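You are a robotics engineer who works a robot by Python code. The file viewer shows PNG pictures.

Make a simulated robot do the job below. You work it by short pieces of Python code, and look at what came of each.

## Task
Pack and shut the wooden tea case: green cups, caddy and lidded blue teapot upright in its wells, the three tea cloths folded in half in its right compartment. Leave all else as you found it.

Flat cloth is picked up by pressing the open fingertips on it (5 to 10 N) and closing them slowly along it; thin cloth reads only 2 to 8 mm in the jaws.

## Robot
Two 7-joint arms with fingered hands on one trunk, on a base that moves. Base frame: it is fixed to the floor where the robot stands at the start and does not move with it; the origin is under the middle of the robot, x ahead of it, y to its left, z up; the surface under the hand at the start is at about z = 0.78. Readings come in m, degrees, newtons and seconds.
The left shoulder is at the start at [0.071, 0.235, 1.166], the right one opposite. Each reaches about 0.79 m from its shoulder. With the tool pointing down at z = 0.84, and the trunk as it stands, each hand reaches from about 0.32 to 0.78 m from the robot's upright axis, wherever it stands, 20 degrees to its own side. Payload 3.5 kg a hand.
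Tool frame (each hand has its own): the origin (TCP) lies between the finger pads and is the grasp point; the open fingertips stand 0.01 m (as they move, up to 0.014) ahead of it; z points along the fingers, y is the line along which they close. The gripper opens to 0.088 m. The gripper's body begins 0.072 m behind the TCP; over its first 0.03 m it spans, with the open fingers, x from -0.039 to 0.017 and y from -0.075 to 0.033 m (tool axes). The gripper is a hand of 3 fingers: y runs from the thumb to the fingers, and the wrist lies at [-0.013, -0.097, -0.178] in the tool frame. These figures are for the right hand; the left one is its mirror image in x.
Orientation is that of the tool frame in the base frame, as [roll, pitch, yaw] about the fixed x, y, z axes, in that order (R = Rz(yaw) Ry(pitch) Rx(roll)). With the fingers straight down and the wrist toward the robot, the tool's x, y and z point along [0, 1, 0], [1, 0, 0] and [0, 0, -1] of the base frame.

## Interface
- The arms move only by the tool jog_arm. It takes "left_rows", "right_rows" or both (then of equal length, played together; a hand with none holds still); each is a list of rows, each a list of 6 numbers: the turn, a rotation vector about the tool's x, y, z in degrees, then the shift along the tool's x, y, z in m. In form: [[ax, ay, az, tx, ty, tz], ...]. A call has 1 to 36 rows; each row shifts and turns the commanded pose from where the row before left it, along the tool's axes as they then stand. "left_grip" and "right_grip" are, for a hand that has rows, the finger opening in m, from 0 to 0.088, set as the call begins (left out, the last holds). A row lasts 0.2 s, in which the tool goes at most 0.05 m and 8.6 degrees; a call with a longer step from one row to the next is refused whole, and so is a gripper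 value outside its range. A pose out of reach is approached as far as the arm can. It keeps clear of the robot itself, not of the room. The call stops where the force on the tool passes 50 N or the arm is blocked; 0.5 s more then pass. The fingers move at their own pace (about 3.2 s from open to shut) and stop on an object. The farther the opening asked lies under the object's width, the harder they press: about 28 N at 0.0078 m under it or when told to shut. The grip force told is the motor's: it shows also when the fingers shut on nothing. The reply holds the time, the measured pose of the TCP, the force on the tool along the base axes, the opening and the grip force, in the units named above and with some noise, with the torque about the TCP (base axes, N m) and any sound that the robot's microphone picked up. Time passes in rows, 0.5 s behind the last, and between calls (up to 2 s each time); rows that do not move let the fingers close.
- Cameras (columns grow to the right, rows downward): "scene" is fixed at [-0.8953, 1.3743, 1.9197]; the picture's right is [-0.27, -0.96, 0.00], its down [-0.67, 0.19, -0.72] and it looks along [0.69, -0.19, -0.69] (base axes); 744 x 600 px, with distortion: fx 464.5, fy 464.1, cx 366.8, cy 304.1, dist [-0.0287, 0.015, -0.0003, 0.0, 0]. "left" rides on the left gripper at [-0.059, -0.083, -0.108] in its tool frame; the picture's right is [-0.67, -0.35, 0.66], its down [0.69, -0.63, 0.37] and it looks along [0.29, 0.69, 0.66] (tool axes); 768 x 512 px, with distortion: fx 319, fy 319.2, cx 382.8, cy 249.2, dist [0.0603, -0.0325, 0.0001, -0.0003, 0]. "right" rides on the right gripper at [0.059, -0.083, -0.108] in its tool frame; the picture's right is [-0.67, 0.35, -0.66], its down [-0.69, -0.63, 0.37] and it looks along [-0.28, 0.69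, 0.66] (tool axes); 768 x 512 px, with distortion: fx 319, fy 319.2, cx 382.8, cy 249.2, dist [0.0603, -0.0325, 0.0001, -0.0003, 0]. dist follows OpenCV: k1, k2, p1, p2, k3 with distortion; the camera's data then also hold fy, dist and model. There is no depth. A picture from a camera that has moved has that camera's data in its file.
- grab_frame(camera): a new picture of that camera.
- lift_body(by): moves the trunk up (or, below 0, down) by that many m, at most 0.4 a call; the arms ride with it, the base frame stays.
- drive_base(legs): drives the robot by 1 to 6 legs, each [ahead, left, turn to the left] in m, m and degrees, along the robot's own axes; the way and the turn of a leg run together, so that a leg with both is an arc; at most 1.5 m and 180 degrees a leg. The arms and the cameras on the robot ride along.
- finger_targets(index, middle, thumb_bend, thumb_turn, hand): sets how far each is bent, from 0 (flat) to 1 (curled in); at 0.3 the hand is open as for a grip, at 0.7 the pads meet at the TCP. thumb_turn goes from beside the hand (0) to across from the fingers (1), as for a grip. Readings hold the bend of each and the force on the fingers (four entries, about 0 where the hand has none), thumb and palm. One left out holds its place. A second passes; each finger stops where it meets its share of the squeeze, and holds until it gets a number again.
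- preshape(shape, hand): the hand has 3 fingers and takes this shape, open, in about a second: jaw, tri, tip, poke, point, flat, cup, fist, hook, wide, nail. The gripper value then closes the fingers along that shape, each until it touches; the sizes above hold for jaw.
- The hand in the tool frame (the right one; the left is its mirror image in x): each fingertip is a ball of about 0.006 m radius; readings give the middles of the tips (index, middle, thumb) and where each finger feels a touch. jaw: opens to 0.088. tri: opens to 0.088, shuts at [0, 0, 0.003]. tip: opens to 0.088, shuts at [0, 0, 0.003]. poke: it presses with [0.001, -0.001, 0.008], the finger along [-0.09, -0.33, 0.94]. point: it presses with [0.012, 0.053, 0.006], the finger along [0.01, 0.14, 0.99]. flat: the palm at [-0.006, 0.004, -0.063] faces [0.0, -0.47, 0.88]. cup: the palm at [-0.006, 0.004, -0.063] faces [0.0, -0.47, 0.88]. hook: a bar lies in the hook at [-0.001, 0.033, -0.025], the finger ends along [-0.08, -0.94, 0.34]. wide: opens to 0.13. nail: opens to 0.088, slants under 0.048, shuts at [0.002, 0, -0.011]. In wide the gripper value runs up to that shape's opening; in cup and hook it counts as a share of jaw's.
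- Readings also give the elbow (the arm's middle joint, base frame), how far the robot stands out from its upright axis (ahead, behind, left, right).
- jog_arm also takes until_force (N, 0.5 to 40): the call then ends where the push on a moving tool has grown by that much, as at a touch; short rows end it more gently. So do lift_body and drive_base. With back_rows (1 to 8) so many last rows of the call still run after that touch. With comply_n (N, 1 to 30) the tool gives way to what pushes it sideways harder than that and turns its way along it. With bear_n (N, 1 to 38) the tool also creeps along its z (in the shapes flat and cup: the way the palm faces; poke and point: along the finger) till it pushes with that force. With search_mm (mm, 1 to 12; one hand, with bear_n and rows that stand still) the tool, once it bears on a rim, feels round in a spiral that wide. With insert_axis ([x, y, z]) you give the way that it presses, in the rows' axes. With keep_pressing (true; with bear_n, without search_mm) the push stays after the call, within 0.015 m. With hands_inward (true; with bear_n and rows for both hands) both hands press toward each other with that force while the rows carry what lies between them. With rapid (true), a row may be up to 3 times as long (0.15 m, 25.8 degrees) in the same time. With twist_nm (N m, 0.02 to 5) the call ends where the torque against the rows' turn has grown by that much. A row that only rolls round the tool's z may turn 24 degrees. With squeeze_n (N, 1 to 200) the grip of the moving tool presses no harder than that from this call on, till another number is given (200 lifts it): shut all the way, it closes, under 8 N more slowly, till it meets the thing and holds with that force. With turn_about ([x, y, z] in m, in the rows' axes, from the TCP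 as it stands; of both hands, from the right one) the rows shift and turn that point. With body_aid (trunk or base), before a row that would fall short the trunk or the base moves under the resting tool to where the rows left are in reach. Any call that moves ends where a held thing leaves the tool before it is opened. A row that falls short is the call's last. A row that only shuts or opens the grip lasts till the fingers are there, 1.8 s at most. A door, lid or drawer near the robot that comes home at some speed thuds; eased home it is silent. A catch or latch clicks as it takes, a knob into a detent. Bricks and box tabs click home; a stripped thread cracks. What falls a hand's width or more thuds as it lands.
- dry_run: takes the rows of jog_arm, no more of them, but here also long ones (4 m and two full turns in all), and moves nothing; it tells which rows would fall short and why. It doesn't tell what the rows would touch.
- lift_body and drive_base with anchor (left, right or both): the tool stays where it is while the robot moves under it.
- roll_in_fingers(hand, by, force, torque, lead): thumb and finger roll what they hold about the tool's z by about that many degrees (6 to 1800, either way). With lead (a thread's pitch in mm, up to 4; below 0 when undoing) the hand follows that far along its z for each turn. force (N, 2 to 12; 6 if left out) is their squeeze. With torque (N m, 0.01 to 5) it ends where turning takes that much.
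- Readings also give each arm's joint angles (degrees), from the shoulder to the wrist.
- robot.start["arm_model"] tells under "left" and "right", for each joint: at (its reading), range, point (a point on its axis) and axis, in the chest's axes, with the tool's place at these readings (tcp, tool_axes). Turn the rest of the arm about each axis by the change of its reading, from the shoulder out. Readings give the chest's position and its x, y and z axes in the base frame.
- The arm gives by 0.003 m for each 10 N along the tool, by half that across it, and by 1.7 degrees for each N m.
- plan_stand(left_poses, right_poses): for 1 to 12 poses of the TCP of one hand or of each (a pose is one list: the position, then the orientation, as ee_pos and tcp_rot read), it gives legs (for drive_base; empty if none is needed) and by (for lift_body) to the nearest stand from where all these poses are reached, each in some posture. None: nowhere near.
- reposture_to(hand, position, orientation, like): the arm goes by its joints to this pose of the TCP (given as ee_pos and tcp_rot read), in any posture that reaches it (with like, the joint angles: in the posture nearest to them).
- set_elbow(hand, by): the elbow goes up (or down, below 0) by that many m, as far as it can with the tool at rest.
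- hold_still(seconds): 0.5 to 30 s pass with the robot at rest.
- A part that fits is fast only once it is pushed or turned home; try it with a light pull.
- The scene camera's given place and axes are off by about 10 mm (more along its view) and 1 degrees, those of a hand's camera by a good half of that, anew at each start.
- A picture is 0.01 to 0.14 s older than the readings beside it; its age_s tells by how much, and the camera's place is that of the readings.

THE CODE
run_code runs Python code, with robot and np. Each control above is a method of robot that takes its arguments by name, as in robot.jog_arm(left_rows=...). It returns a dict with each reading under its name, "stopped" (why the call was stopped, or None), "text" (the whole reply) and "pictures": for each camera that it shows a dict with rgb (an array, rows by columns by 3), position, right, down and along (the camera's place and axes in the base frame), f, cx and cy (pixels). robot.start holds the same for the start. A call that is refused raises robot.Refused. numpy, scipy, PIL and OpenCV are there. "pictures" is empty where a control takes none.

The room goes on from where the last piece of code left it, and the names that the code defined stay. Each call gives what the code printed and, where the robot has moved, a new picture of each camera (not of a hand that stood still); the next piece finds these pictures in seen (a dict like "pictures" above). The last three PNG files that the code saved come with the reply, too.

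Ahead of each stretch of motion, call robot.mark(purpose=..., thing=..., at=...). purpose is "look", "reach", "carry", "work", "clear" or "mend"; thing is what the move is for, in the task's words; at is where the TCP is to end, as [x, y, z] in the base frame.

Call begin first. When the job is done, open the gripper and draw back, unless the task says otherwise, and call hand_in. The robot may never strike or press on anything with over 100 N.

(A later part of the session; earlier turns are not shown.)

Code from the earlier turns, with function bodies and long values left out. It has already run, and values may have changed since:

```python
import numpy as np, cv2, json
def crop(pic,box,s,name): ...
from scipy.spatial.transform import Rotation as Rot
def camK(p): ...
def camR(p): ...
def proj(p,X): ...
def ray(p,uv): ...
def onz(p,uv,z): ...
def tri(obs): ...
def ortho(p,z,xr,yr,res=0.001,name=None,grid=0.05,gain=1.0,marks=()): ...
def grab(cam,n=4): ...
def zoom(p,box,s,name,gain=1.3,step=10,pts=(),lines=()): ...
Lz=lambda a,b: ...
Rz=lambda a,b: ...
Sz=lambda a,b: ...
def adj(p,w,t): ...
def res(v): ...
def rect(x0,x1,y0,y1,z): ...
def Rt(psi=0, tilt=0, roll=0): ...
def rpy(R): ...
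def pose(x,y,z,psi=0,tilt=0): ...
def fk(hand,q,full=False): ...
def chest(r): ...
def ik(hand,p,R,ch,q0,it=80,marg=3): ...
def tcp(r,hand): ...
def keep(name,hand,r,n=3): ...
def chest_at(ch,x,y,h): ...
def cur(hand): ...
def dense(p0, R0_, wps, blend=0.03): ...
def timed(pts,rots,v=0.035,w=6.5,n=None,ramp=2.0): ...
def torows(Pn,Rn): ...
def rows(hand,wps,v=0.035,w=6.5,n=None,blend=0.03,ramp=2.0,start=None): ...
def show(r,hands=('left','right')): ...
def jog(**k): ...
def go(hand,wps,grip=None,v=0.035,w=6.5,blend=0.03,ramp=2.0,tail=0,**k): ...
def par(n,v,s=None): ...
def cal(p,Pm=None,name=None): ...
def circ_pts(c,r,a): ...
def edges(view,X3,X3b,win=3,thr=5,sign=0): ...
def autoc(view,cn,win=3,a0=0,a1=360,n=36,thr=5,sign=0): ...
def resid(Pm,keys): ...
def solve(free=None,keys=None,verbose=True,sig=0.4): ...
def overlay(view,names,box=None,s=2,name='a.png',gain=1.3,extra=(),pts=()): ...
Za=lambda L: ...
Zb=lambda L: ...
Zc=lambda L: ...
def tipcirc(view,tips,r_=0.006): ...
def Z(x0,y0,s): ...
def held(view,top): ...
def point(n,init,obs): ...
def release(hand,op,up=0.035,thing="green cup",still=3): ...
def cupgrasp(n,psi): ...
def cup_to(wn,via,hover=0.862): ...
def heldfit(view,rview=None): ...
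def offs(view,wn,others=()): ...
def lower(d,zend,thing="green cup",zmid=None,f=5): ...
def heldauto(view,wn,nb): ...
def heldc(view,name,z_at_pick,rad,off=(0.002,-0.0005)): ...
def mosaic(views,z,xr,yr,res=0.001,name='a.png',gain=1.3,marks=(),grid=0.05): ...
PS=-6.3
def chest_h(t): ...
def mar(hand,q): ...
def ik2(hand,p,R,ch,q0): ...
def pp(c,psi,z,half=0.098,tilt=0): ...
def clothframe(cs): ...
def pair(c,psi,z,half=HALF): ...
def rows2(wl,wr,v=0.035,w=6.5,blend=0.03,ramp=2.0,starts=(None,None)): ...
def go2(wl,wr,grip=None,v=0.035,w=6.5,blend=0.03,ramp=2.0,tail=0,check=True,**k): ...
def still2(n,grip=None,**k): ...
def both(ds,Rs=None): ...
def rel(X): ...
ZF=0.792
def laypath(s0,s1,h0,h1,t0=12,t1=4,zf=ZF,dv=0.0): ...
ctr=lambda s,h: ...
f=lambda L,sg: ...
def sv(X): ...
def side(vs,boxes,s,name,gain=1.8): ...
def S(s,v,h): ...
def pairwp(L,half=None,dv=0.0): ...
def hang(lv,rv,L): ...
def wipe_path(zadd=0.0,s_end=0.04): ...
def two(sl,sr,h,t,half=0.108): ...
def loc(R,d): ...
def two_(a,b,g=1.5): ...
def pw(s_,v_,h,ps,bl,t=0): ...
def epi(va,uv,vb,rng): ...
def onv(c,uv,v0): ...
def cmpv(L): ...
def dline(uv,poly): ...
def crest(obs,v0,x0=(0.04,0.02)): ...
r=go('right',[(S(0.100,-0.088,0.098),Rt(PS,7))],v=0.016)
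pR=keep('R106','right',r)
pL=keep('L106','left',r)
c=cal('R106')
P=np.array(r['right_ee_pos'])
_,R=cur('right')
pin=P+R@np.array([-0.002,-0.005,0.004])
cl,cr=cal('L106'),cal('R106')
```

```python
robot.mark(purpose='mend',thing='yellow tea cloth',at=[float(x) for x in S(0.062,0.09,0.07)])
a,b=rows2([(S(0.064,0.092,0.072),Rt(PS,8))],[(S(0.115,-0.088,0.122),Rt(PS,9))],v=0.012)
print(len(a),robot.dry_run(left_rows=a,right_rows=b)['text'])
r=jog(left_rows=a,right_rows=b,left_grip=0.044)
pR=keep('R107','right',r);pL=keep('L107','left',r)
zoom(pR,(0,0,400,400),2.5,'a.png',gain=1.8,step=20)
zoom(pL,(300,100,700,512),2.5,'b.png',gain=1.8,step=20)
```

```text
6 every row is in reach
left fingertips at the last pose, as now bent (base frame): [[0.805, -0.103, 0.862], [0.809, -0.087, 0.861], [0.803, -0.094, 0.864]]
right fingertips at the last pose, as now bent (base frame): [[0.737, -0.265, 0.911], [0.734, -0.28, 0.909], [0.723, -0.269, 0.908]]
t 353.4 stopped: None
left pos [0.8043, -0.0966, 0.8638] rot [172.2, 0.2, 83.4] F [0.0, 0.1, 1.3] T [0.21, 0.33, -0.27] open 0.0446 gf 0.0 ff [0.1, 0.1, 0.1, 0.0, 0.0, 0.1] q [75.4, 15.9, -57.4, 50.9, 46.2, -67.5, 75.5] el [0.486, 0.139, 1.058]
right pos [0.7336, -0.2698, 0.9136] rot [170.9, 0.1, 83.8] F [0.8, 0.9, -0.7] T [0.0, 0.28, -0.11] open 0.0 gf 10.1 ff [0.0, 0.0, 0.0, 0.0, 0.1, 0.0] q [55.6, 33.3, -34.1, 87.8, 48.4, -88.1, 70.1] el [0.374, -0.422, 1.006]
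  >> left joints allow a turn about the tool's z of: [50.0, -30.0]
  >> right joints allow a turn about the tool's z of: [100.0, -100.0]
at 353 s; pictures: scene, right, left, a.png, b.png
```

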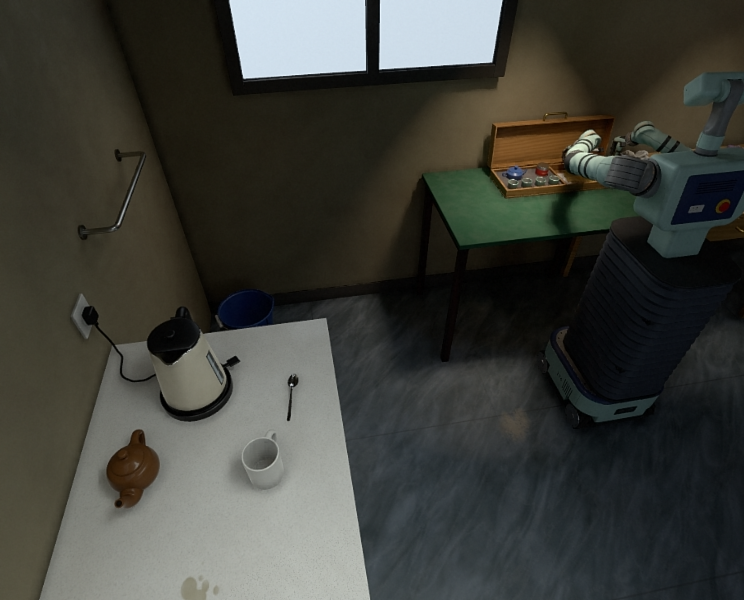

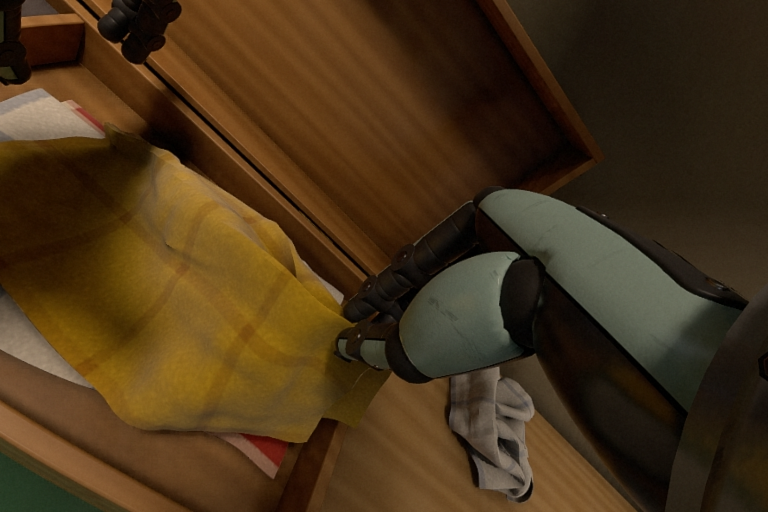

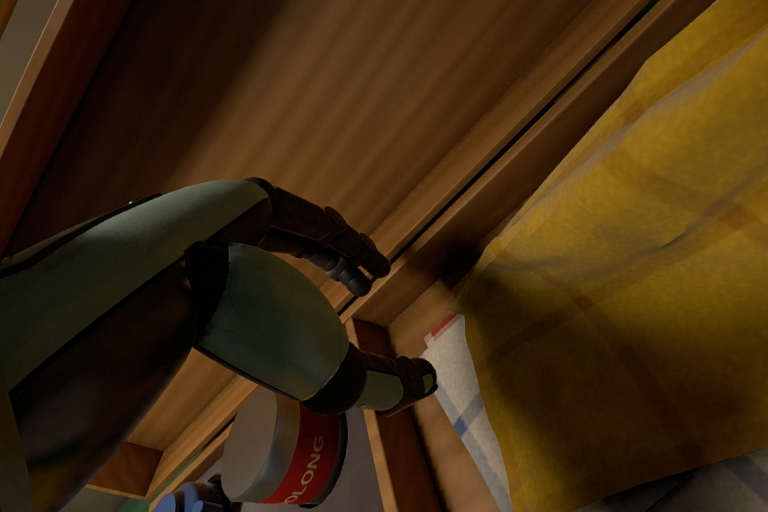

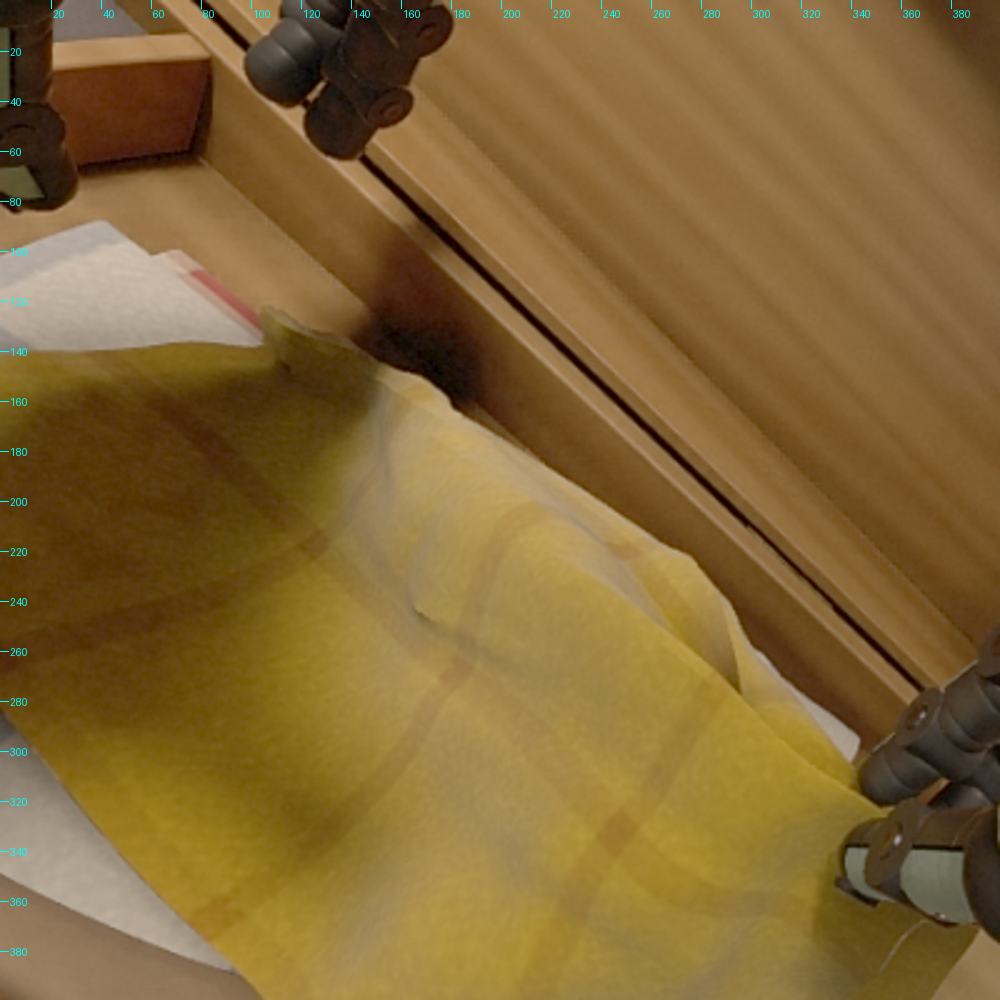

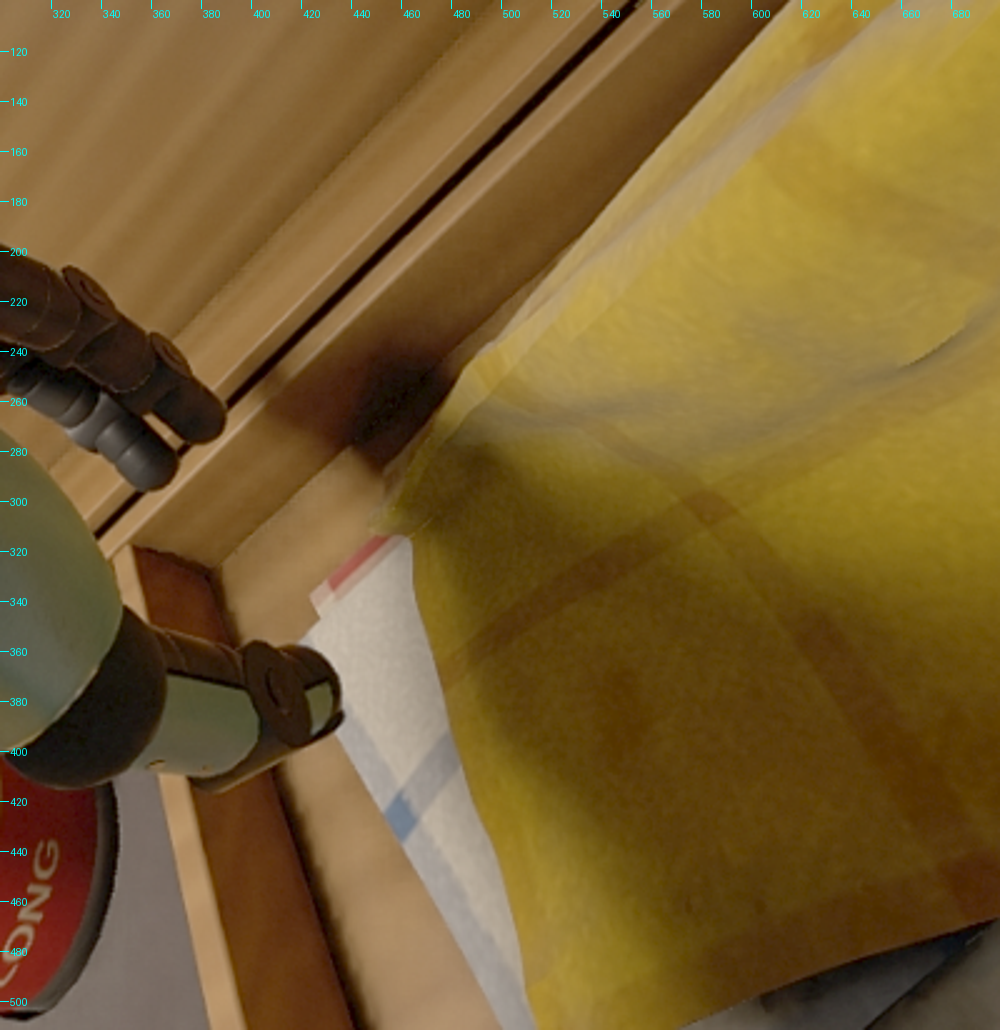

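```python
hang('L107','R107',[('fold end',(449,309),(105,124)),('valley end',(464,315),(104,138)),('kink',(490,243),(166,151)),('cross L',(583,303),(125,217)),('cross mid',(738,217),(182,268)),('dimple',(665,245),(166,244)),('ridge@mid stripe',(612,162),(212,204)),('mid cross',(628,110),(248,221)),('white corner',(421,356),(41,88))])
c=cal('R107')
for n,uv,h in [('red corner L',(71,100),0.003),('white back L',(100,137),0.007),('red corner R',(275,478),0.003)]:
    print(n,sv(onz(c,uv,ZF+h)[0]))
```

```text
fold end [0.043 0.083 0.02 ] 0.0
valley end [0.044 0.081 0.009] 0.8
kink [0.055 0.04  0.052] 0.3
cross L [0.081 0.031 0.013] 1.2
cross mid [ 0.104 -0.015  0.045] 2.2
dimple [0.095 0.001 0.039] 1.6
ridge@mid stripe [ 0.083 -0.002  0.074] 2.0
mid cross [ 0.07 -0.02  0.07] 1.5
white corner [0.062 0.106 0.031] 0.0
red corner L [0.032 0.114 0.003]
white back L [0.043 0.083 0.007]
red corner R [ 0.147 -0.136  0.003]
at 353 s; pictures: none, as the robot has not moved
```

```python
T=S(0.053,0.056,0.029)
robot.mark(purpose='mend',thing='yellow tea cloth',at=[float(x) for x in T])
Rl=Rt(PS,8,-18)
a=rows('left',[(S(0.054,0.068,0.060),Rt(PS,8,-12),0.015),(T,Rl)],v=0.014,w=5)
print(len(a),robot.dry_run(left_rows=a)['text'])
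r=jog(left_rows=a)
pR=keep('R108','right',r);pL=keep('L108','left',r)
zoom(pR,(0,0,400,400),2.5,'a.png',gain=1.8,step=20)
zoom(pL,(250,100,650,512),2.5,'b.png',gain=1.8,step=20)
```

```text
7 every row is in reach
left fingertips at the last pose, as now bent (base frame): [[0.84, -0.142, 0.824], [0.841, -0.129, 0.82], [0.784, -0.131, 0.816]]
t 356.0 stopped: None
left pos [0.8124, -0.1329, 0.8218] rot [171.4, 17.8, 81.3] F [-1.2, -0.8, -0.1] T [0.19, -0.19, -0.09] open 0.0446 gf 0.0 ff [0.1, 0.1, 0.0, 0.1, 0.0, 0.1] q [72.9, 10.3, -54.7, 35.9, 47.3, -40.4, 64.8] el [0.474, 0.116, 1.04]
  >> left joints allow a turn about the tool's z of: [10.0, -20.0]
at 356 s; pictures: scene, left, a.png, b.png
```

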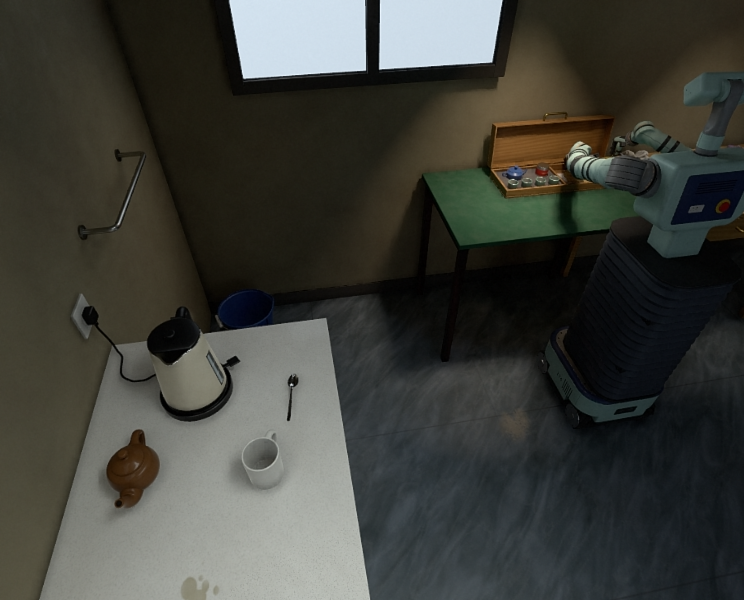

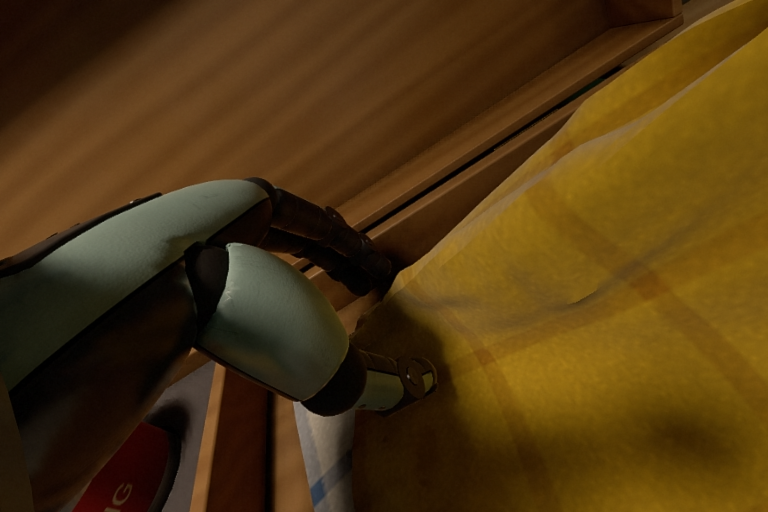

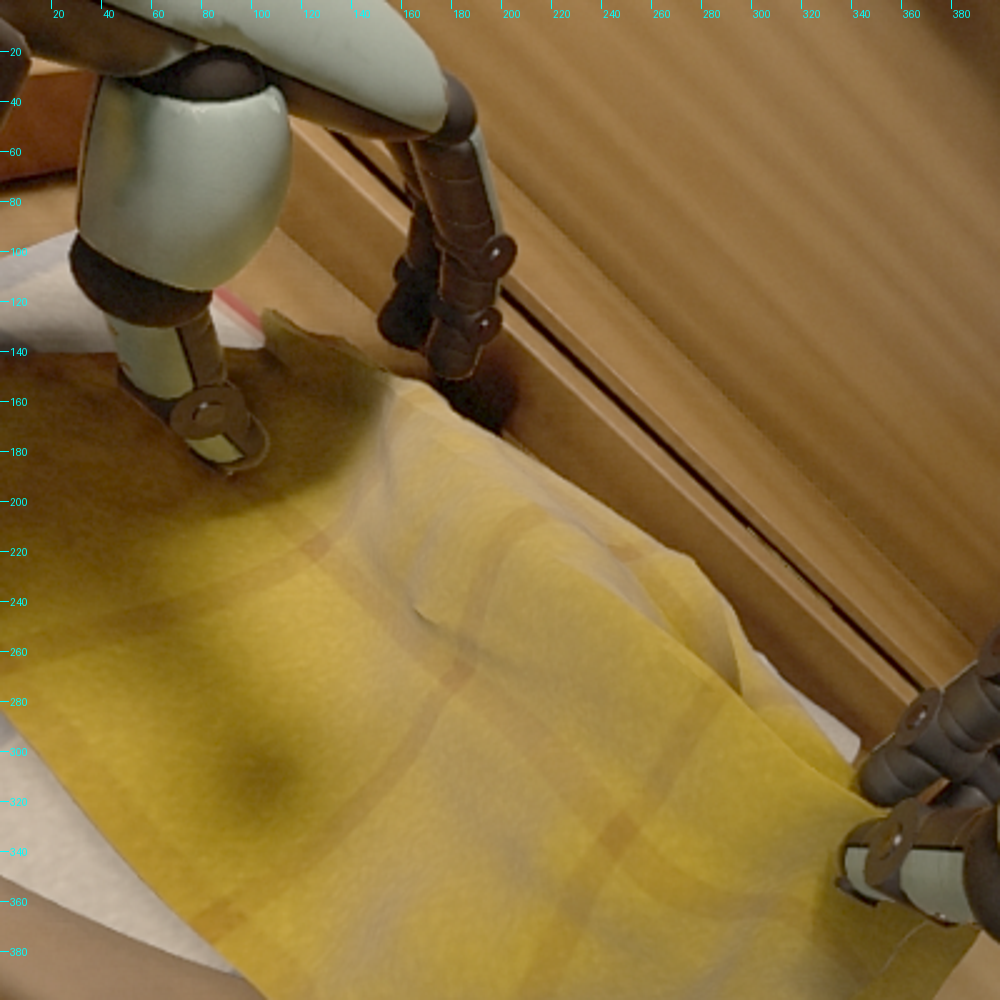

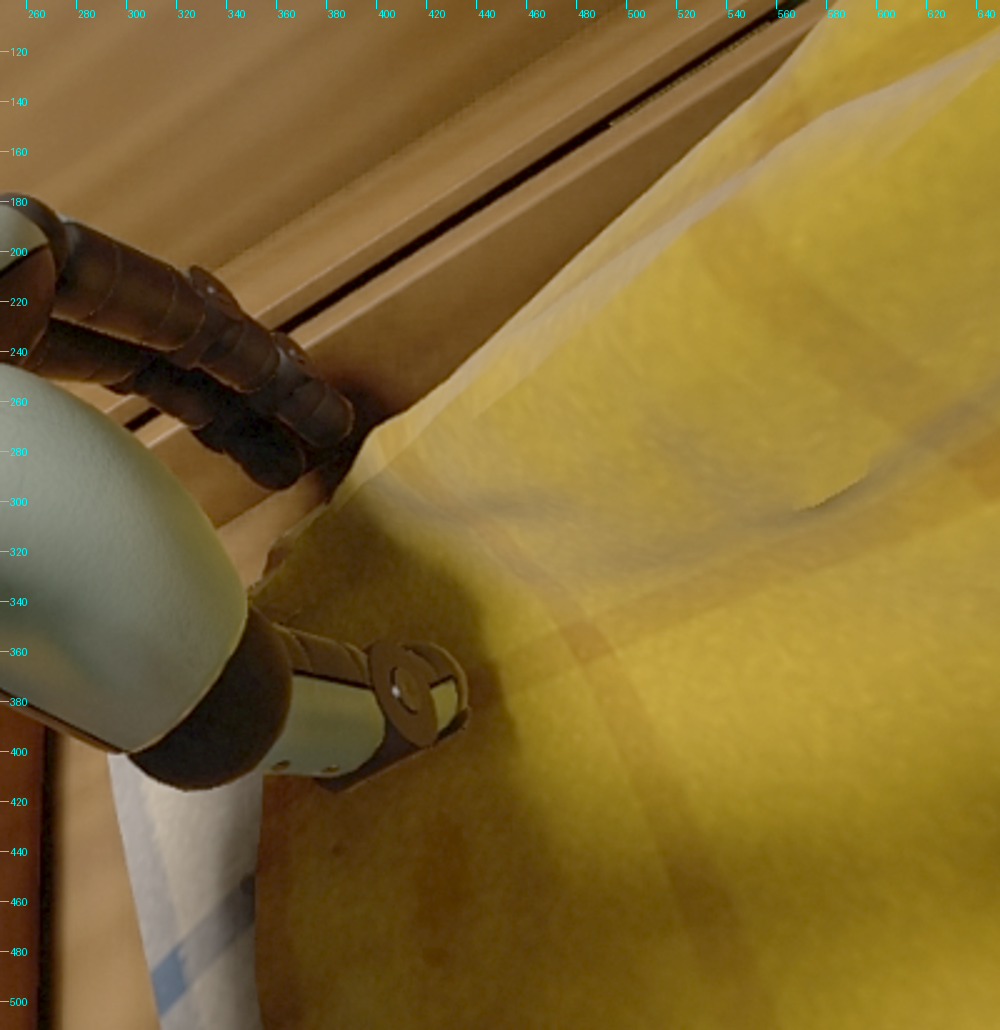

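```python
for n,a_,b_,c_ in [('kink',(490,243),(400,270),(166,151)),('shadow edge',(478,265),(390,288),(150,152)),('cross L',(583,303),(484,354),(125,217)),('dimple',(665,245),(580,301),(166,244)),('bump',(462,281),(364,316),(138,135))]:
    X,e=tri([(cal('L107'),a_),(cal('L108'),b_),(cal('R108'),c_)]);print(n,sv(X),np.abs(e).max())
p,R=cur('left')
for t in r['left_fingertips']:print(sv(p+R@np.array(t)))
for t in [[-0.005,0.006,0.003],[0.009,0.006,0.003],[0,-0.007,0.003]]:print('shut',sv(p+R@np.array(t)))
```

```text
kink [0.054 0.041 0.05 ] 1.7
shadow edge [0.048 0.051 0.037] 3.8
cross L [0.082 0.031 0.014] 1.5
dimple [0.097 0.001 0.041] 3.9
bump [0.036 0.069 0.022] 4.6
[0.023 0.051 0.031]
[0.023 0.064 0.028]
[0.08  0.056 0.024]
shut [0.046 0.051 0.029]
shut [0.045 0.065 0.025]
shut [0.059 0.056 0.026]
at 356 s; pictures: none, as the robot has not moved
```

```python
p,R=cur('left')
d=S(0.054,0.048,0.0265)-p
a=[loc(R,d/3)]*3+[[0]*6]*9
print(robot.dry_run(left_rows=a)['text'])
r=jog(left_rows=a,left_grip=0.0015,squeeze_n=10)
print(r['left_fingertips'],sv(r['left_ee_pos']))
pR=keep('R109','right',r);pL=keep('L109','left',r)
zoom(pR,(0,0,400,400),2.5,'a.png',gain=1.8,step=20)
zoom(pL,(250,100,650,512),2.5,'b.png',gain=1.8,step=20)
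```

```text
every row is in reach
left fingertips at the last pose, as now bent (base frame): [[0.837, -0.151, 0.82], [0.838, -0.137, 0.817], [0.781, -0.139, 0.812]]
t 358.5 stopped: None
left pos [0.8092, -0.1418, 0.8179] rot [171.4, 17.8, 81.2] F [0.2, -0.9, 1.8] T [0.27, 0.23, -0.08] open 0.0 gf 9.6 ff [0.0, 0.0, 0.0, 0.1, 0.2, 0.0] q [73.3, 8.5, -54.9, 33.7, 46.5, -39.5, 65.1] el [0.471, 0.107, 1.04]
  >> left_mean force: [0.29, -0.75, 1.66]
  >> right_mean force: [0.73, 0.84, -0.72]
  >> left joints allow a turn about the tool's z of: [10.0, -20.0]
[[-0.0044, 0.0018, 0.0029], [0.0086, 0.0004, 0.0047], [0.0, -0.0085, 0.0032]] [0.054 0.048 0.026]
at 359 s; pictures: scene, left, a.png, b.png
```

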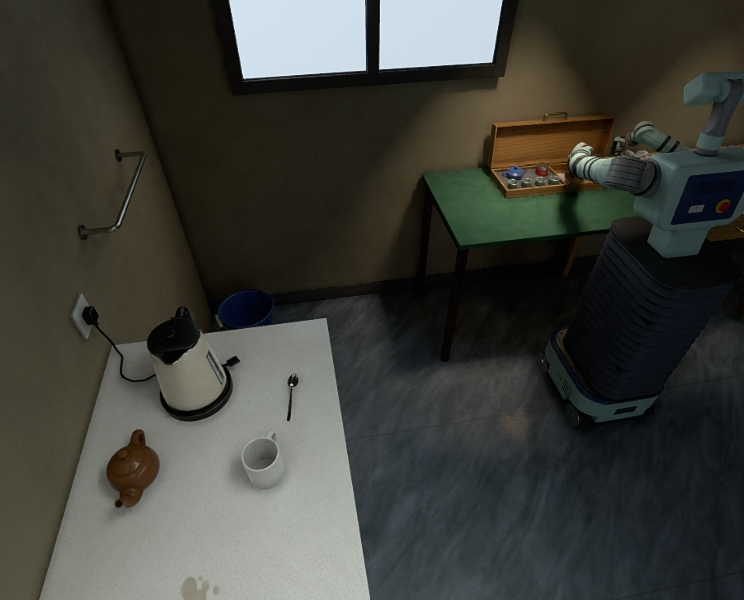

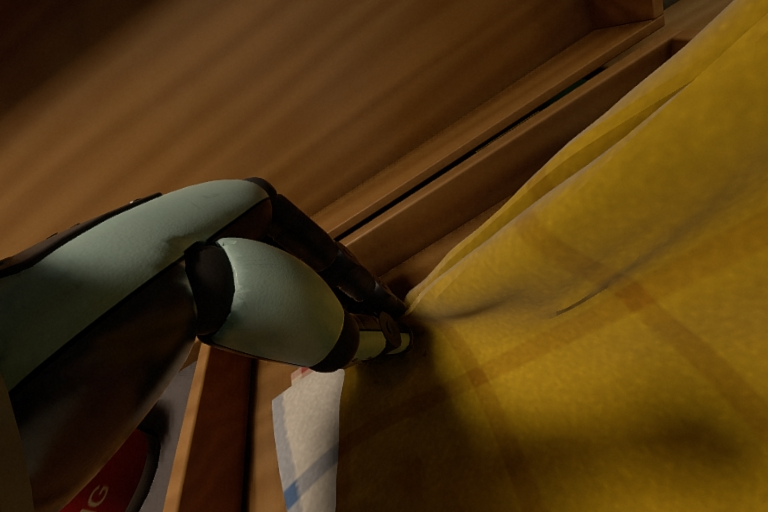

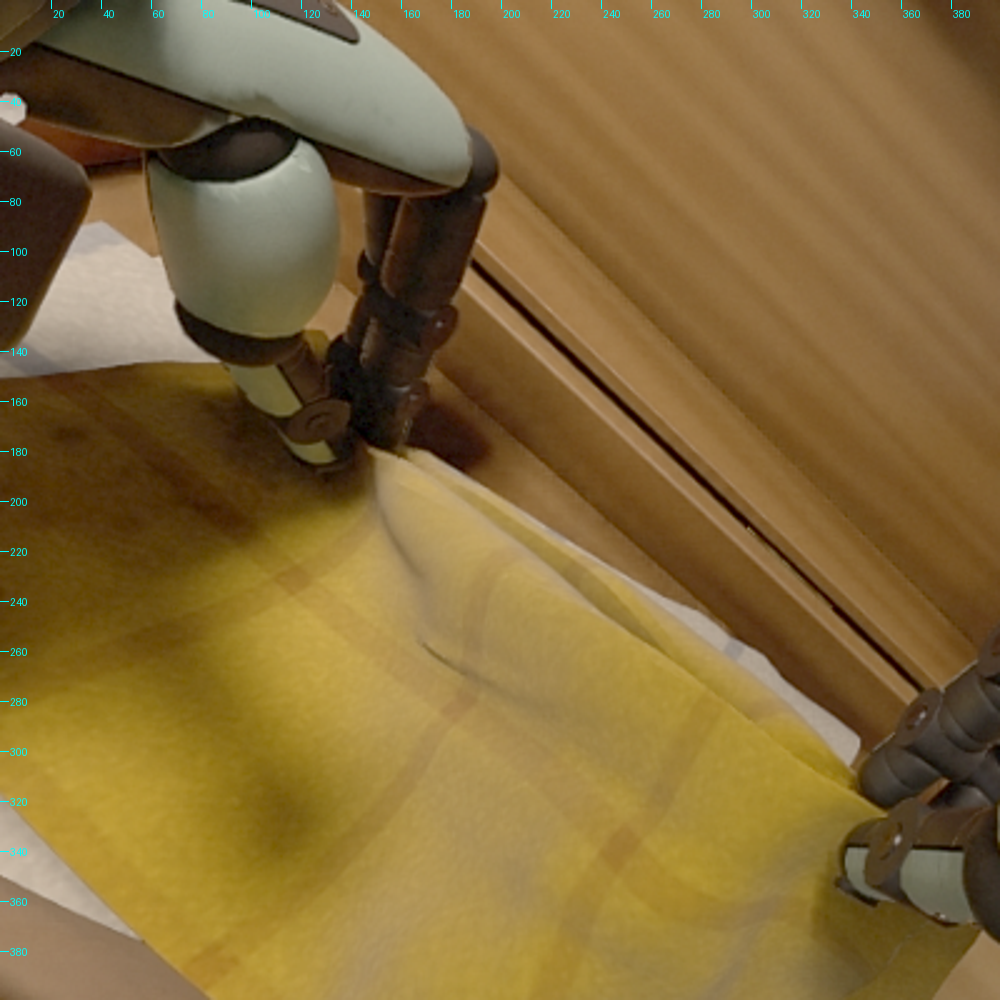

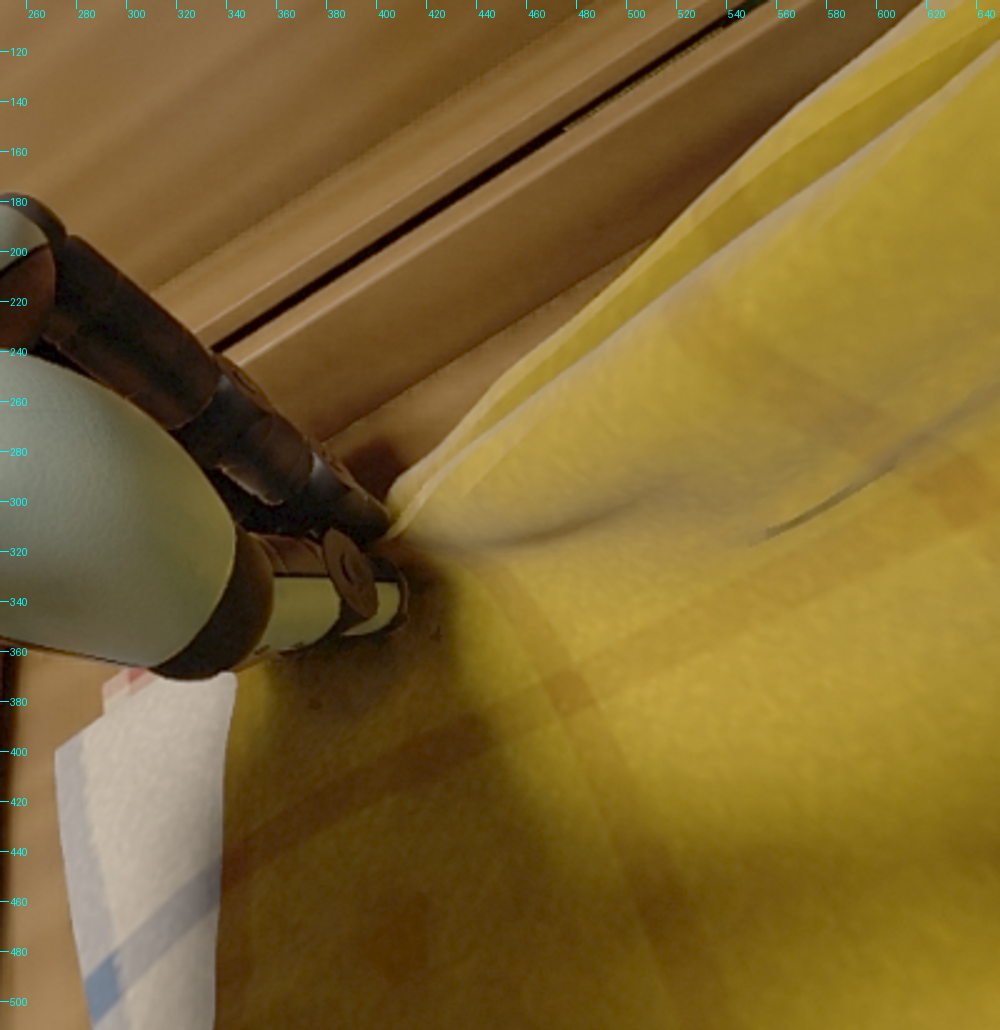

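```python
robot.mark(purpose='mend',thing='yellow tea cloth',at=[float(x) for x in S(0.15,-0.08,0.17)])
wl=[(S(0.085,0.078,0.095),Rt(PS,12,-13),0.03),(S(0.15,0.093,0.172),Rt(PS,22,-8))]
wr=[(S(0.128,-0.085,0.140),Rt(PS,14,3),0.03),(S(0.15,-0.082,0.172),Rt(PS,22,8))]
a,b=rows2(wl,wr,v=0.022)
from itertools import accumulate
def path(hand,rw):
    p,R=cur(hand);P=[]
    for q in rw:
        p=p+R@np.array(q[3:]);R=R@Rot.from_rotvec(np.radians(q[:3])).as_matrix();P.append(p)
    return np.array(P)
print(np.linalg.norm(path('left',a)-path('right',b),axis=1).round(3))
print(len(a),robot.dry_run(left_rows=a,right_rows=b)['text'])
```

```text
[0.176 0.175 0.174 0.174 0.174 0.173 0.172 0.172 0.173 0.174 0.175]
11 every row is in reach
left fingertips at the last pose, as now bent (base frame): [[0.721, -0.089, 0.962], [0.722, -0.078, 0.96], [0.712, -0.084, 0.957]]
right fingertips at the last pose, as now bent (base frame): [[0.703, -0.255, 0.963], [0.702, -0.269, 0.959], [0.69, -0.258, 0.956]]
at 359 s; pictures: scene
```

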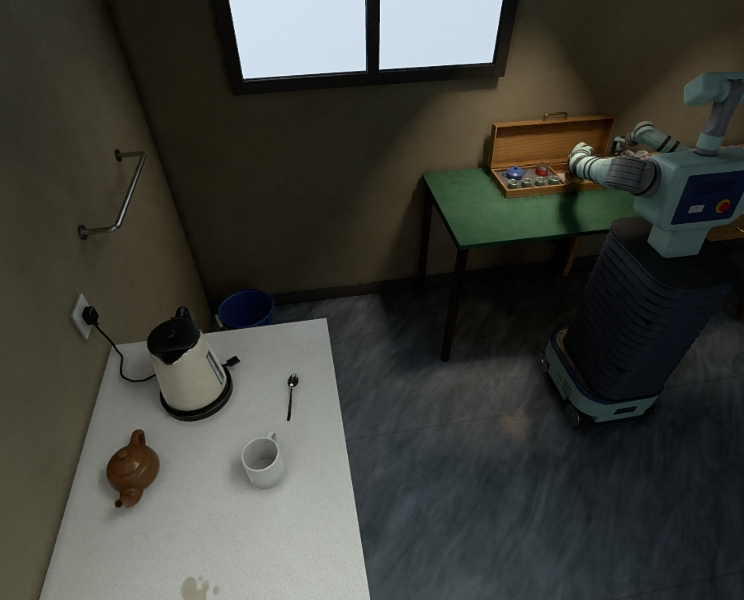

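```python
r=jog(left_rows=a,right_rows=b)
pR=keep('R110','right',r);pL=keep('L110','left',r)
zoom(pR,(0,0,768,512),1.5,'a.png',gain=1.6,step=50)
zoom(pL,(0,0,768,512),1.5,'b.png',gain=1.6,step=50)
```

```text
t 362.0 stopped: None
left pos [0.7182, -0.0866, 0.9642] rot [157.9, 7.6, 80.7] F [-0.6, -0.1, 1.7] T [0.19, 0.22, -0.09] open 0.0 gf 10.0 ff [0.0, 0.0, 0.0, 0.1, 0.0, 0.0] q [64.3, 30.8, -50.8, 99.0, 39.0, -89.5, 97.8] el [0.473, 0.234, 1.032]
right pos [0.6996, -0.2599, 0.9645] rot [157.8, -7.2, 86.4] F [0.4, 0.6, 0.0] T [0.09, 0.23, -0.01] open 0.0 gf 10.3 ff [0.0, 0.0, 0.0, 0.0, 0.0, 0.0] q [47.4, 38.7, -30.2, 107.0, 40.9, -83.2, 76.6] el [0.337, -0.455, 0.989]
  >> left joints allow a turn about the tool's z of: [60.0, -90.0]
  >> right joints allow a turn about the tool's z of: [110.0, -280.0]
at 362 s; pictures: scene, right, left, a.png, b.png
```

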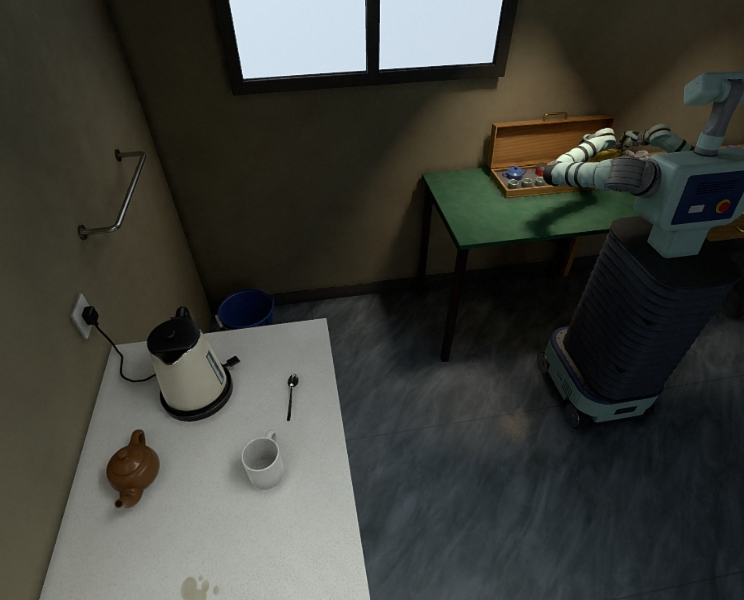

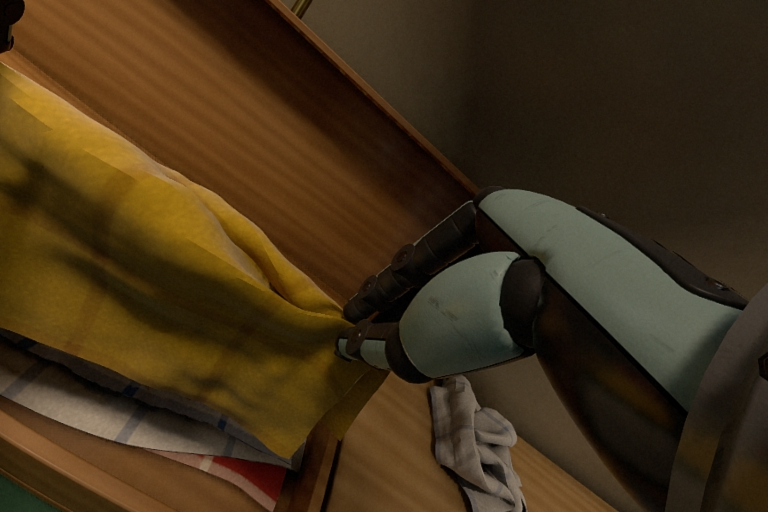

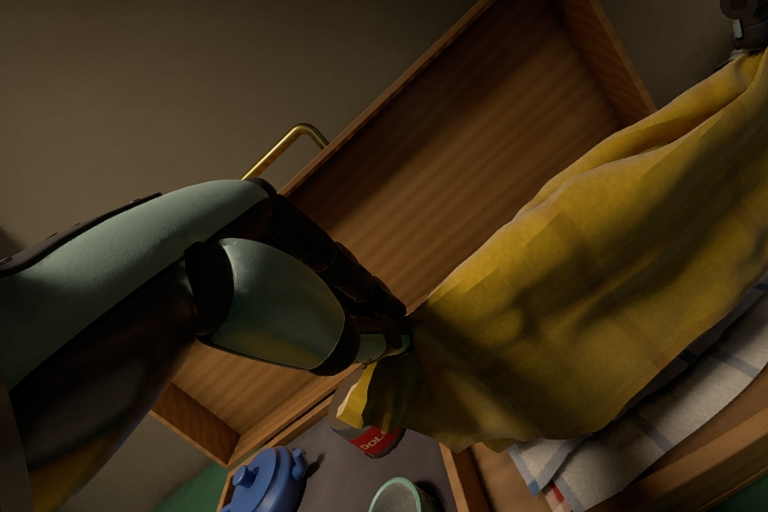

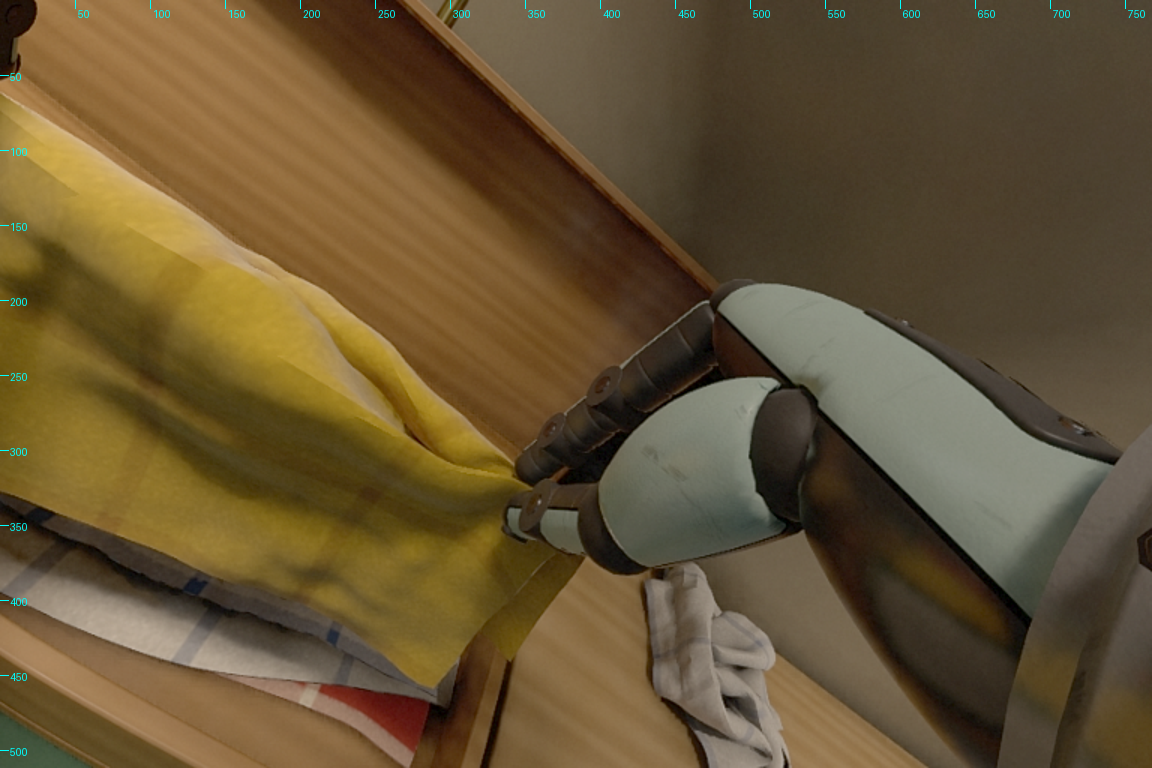

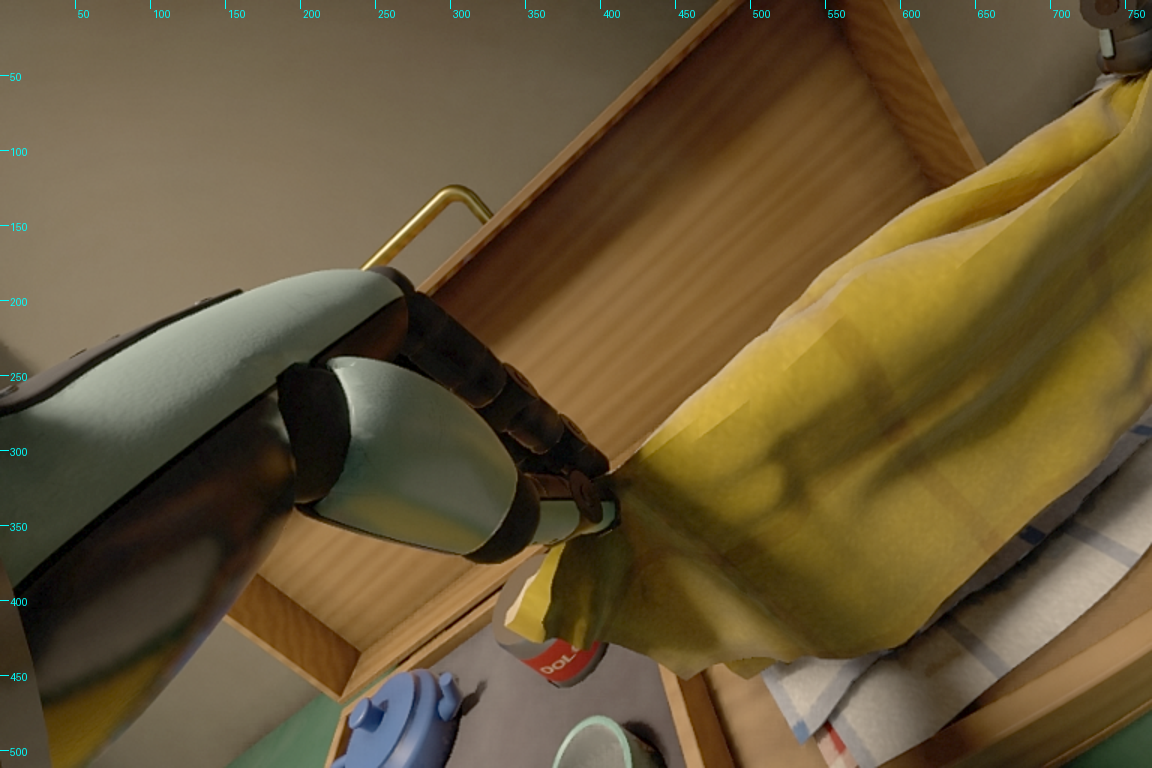

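```python
cl,cr=cal('L110'),cal('R110')
zoom(pL,(470,260,768,512),4,'a.png',gain=1.8,step=20)
zoom(pR,(0,310,340,512),3.5,'b.png',gain=1.8,step=20)
mosaic(['R110','L110'],ZF+0.006,(0.64,0.80),(-0.36,0.0),res=0.0003,name='c.png',gain=1.8)
```

```text
at 362 s; pictures: a.png, b.png, c.png
```

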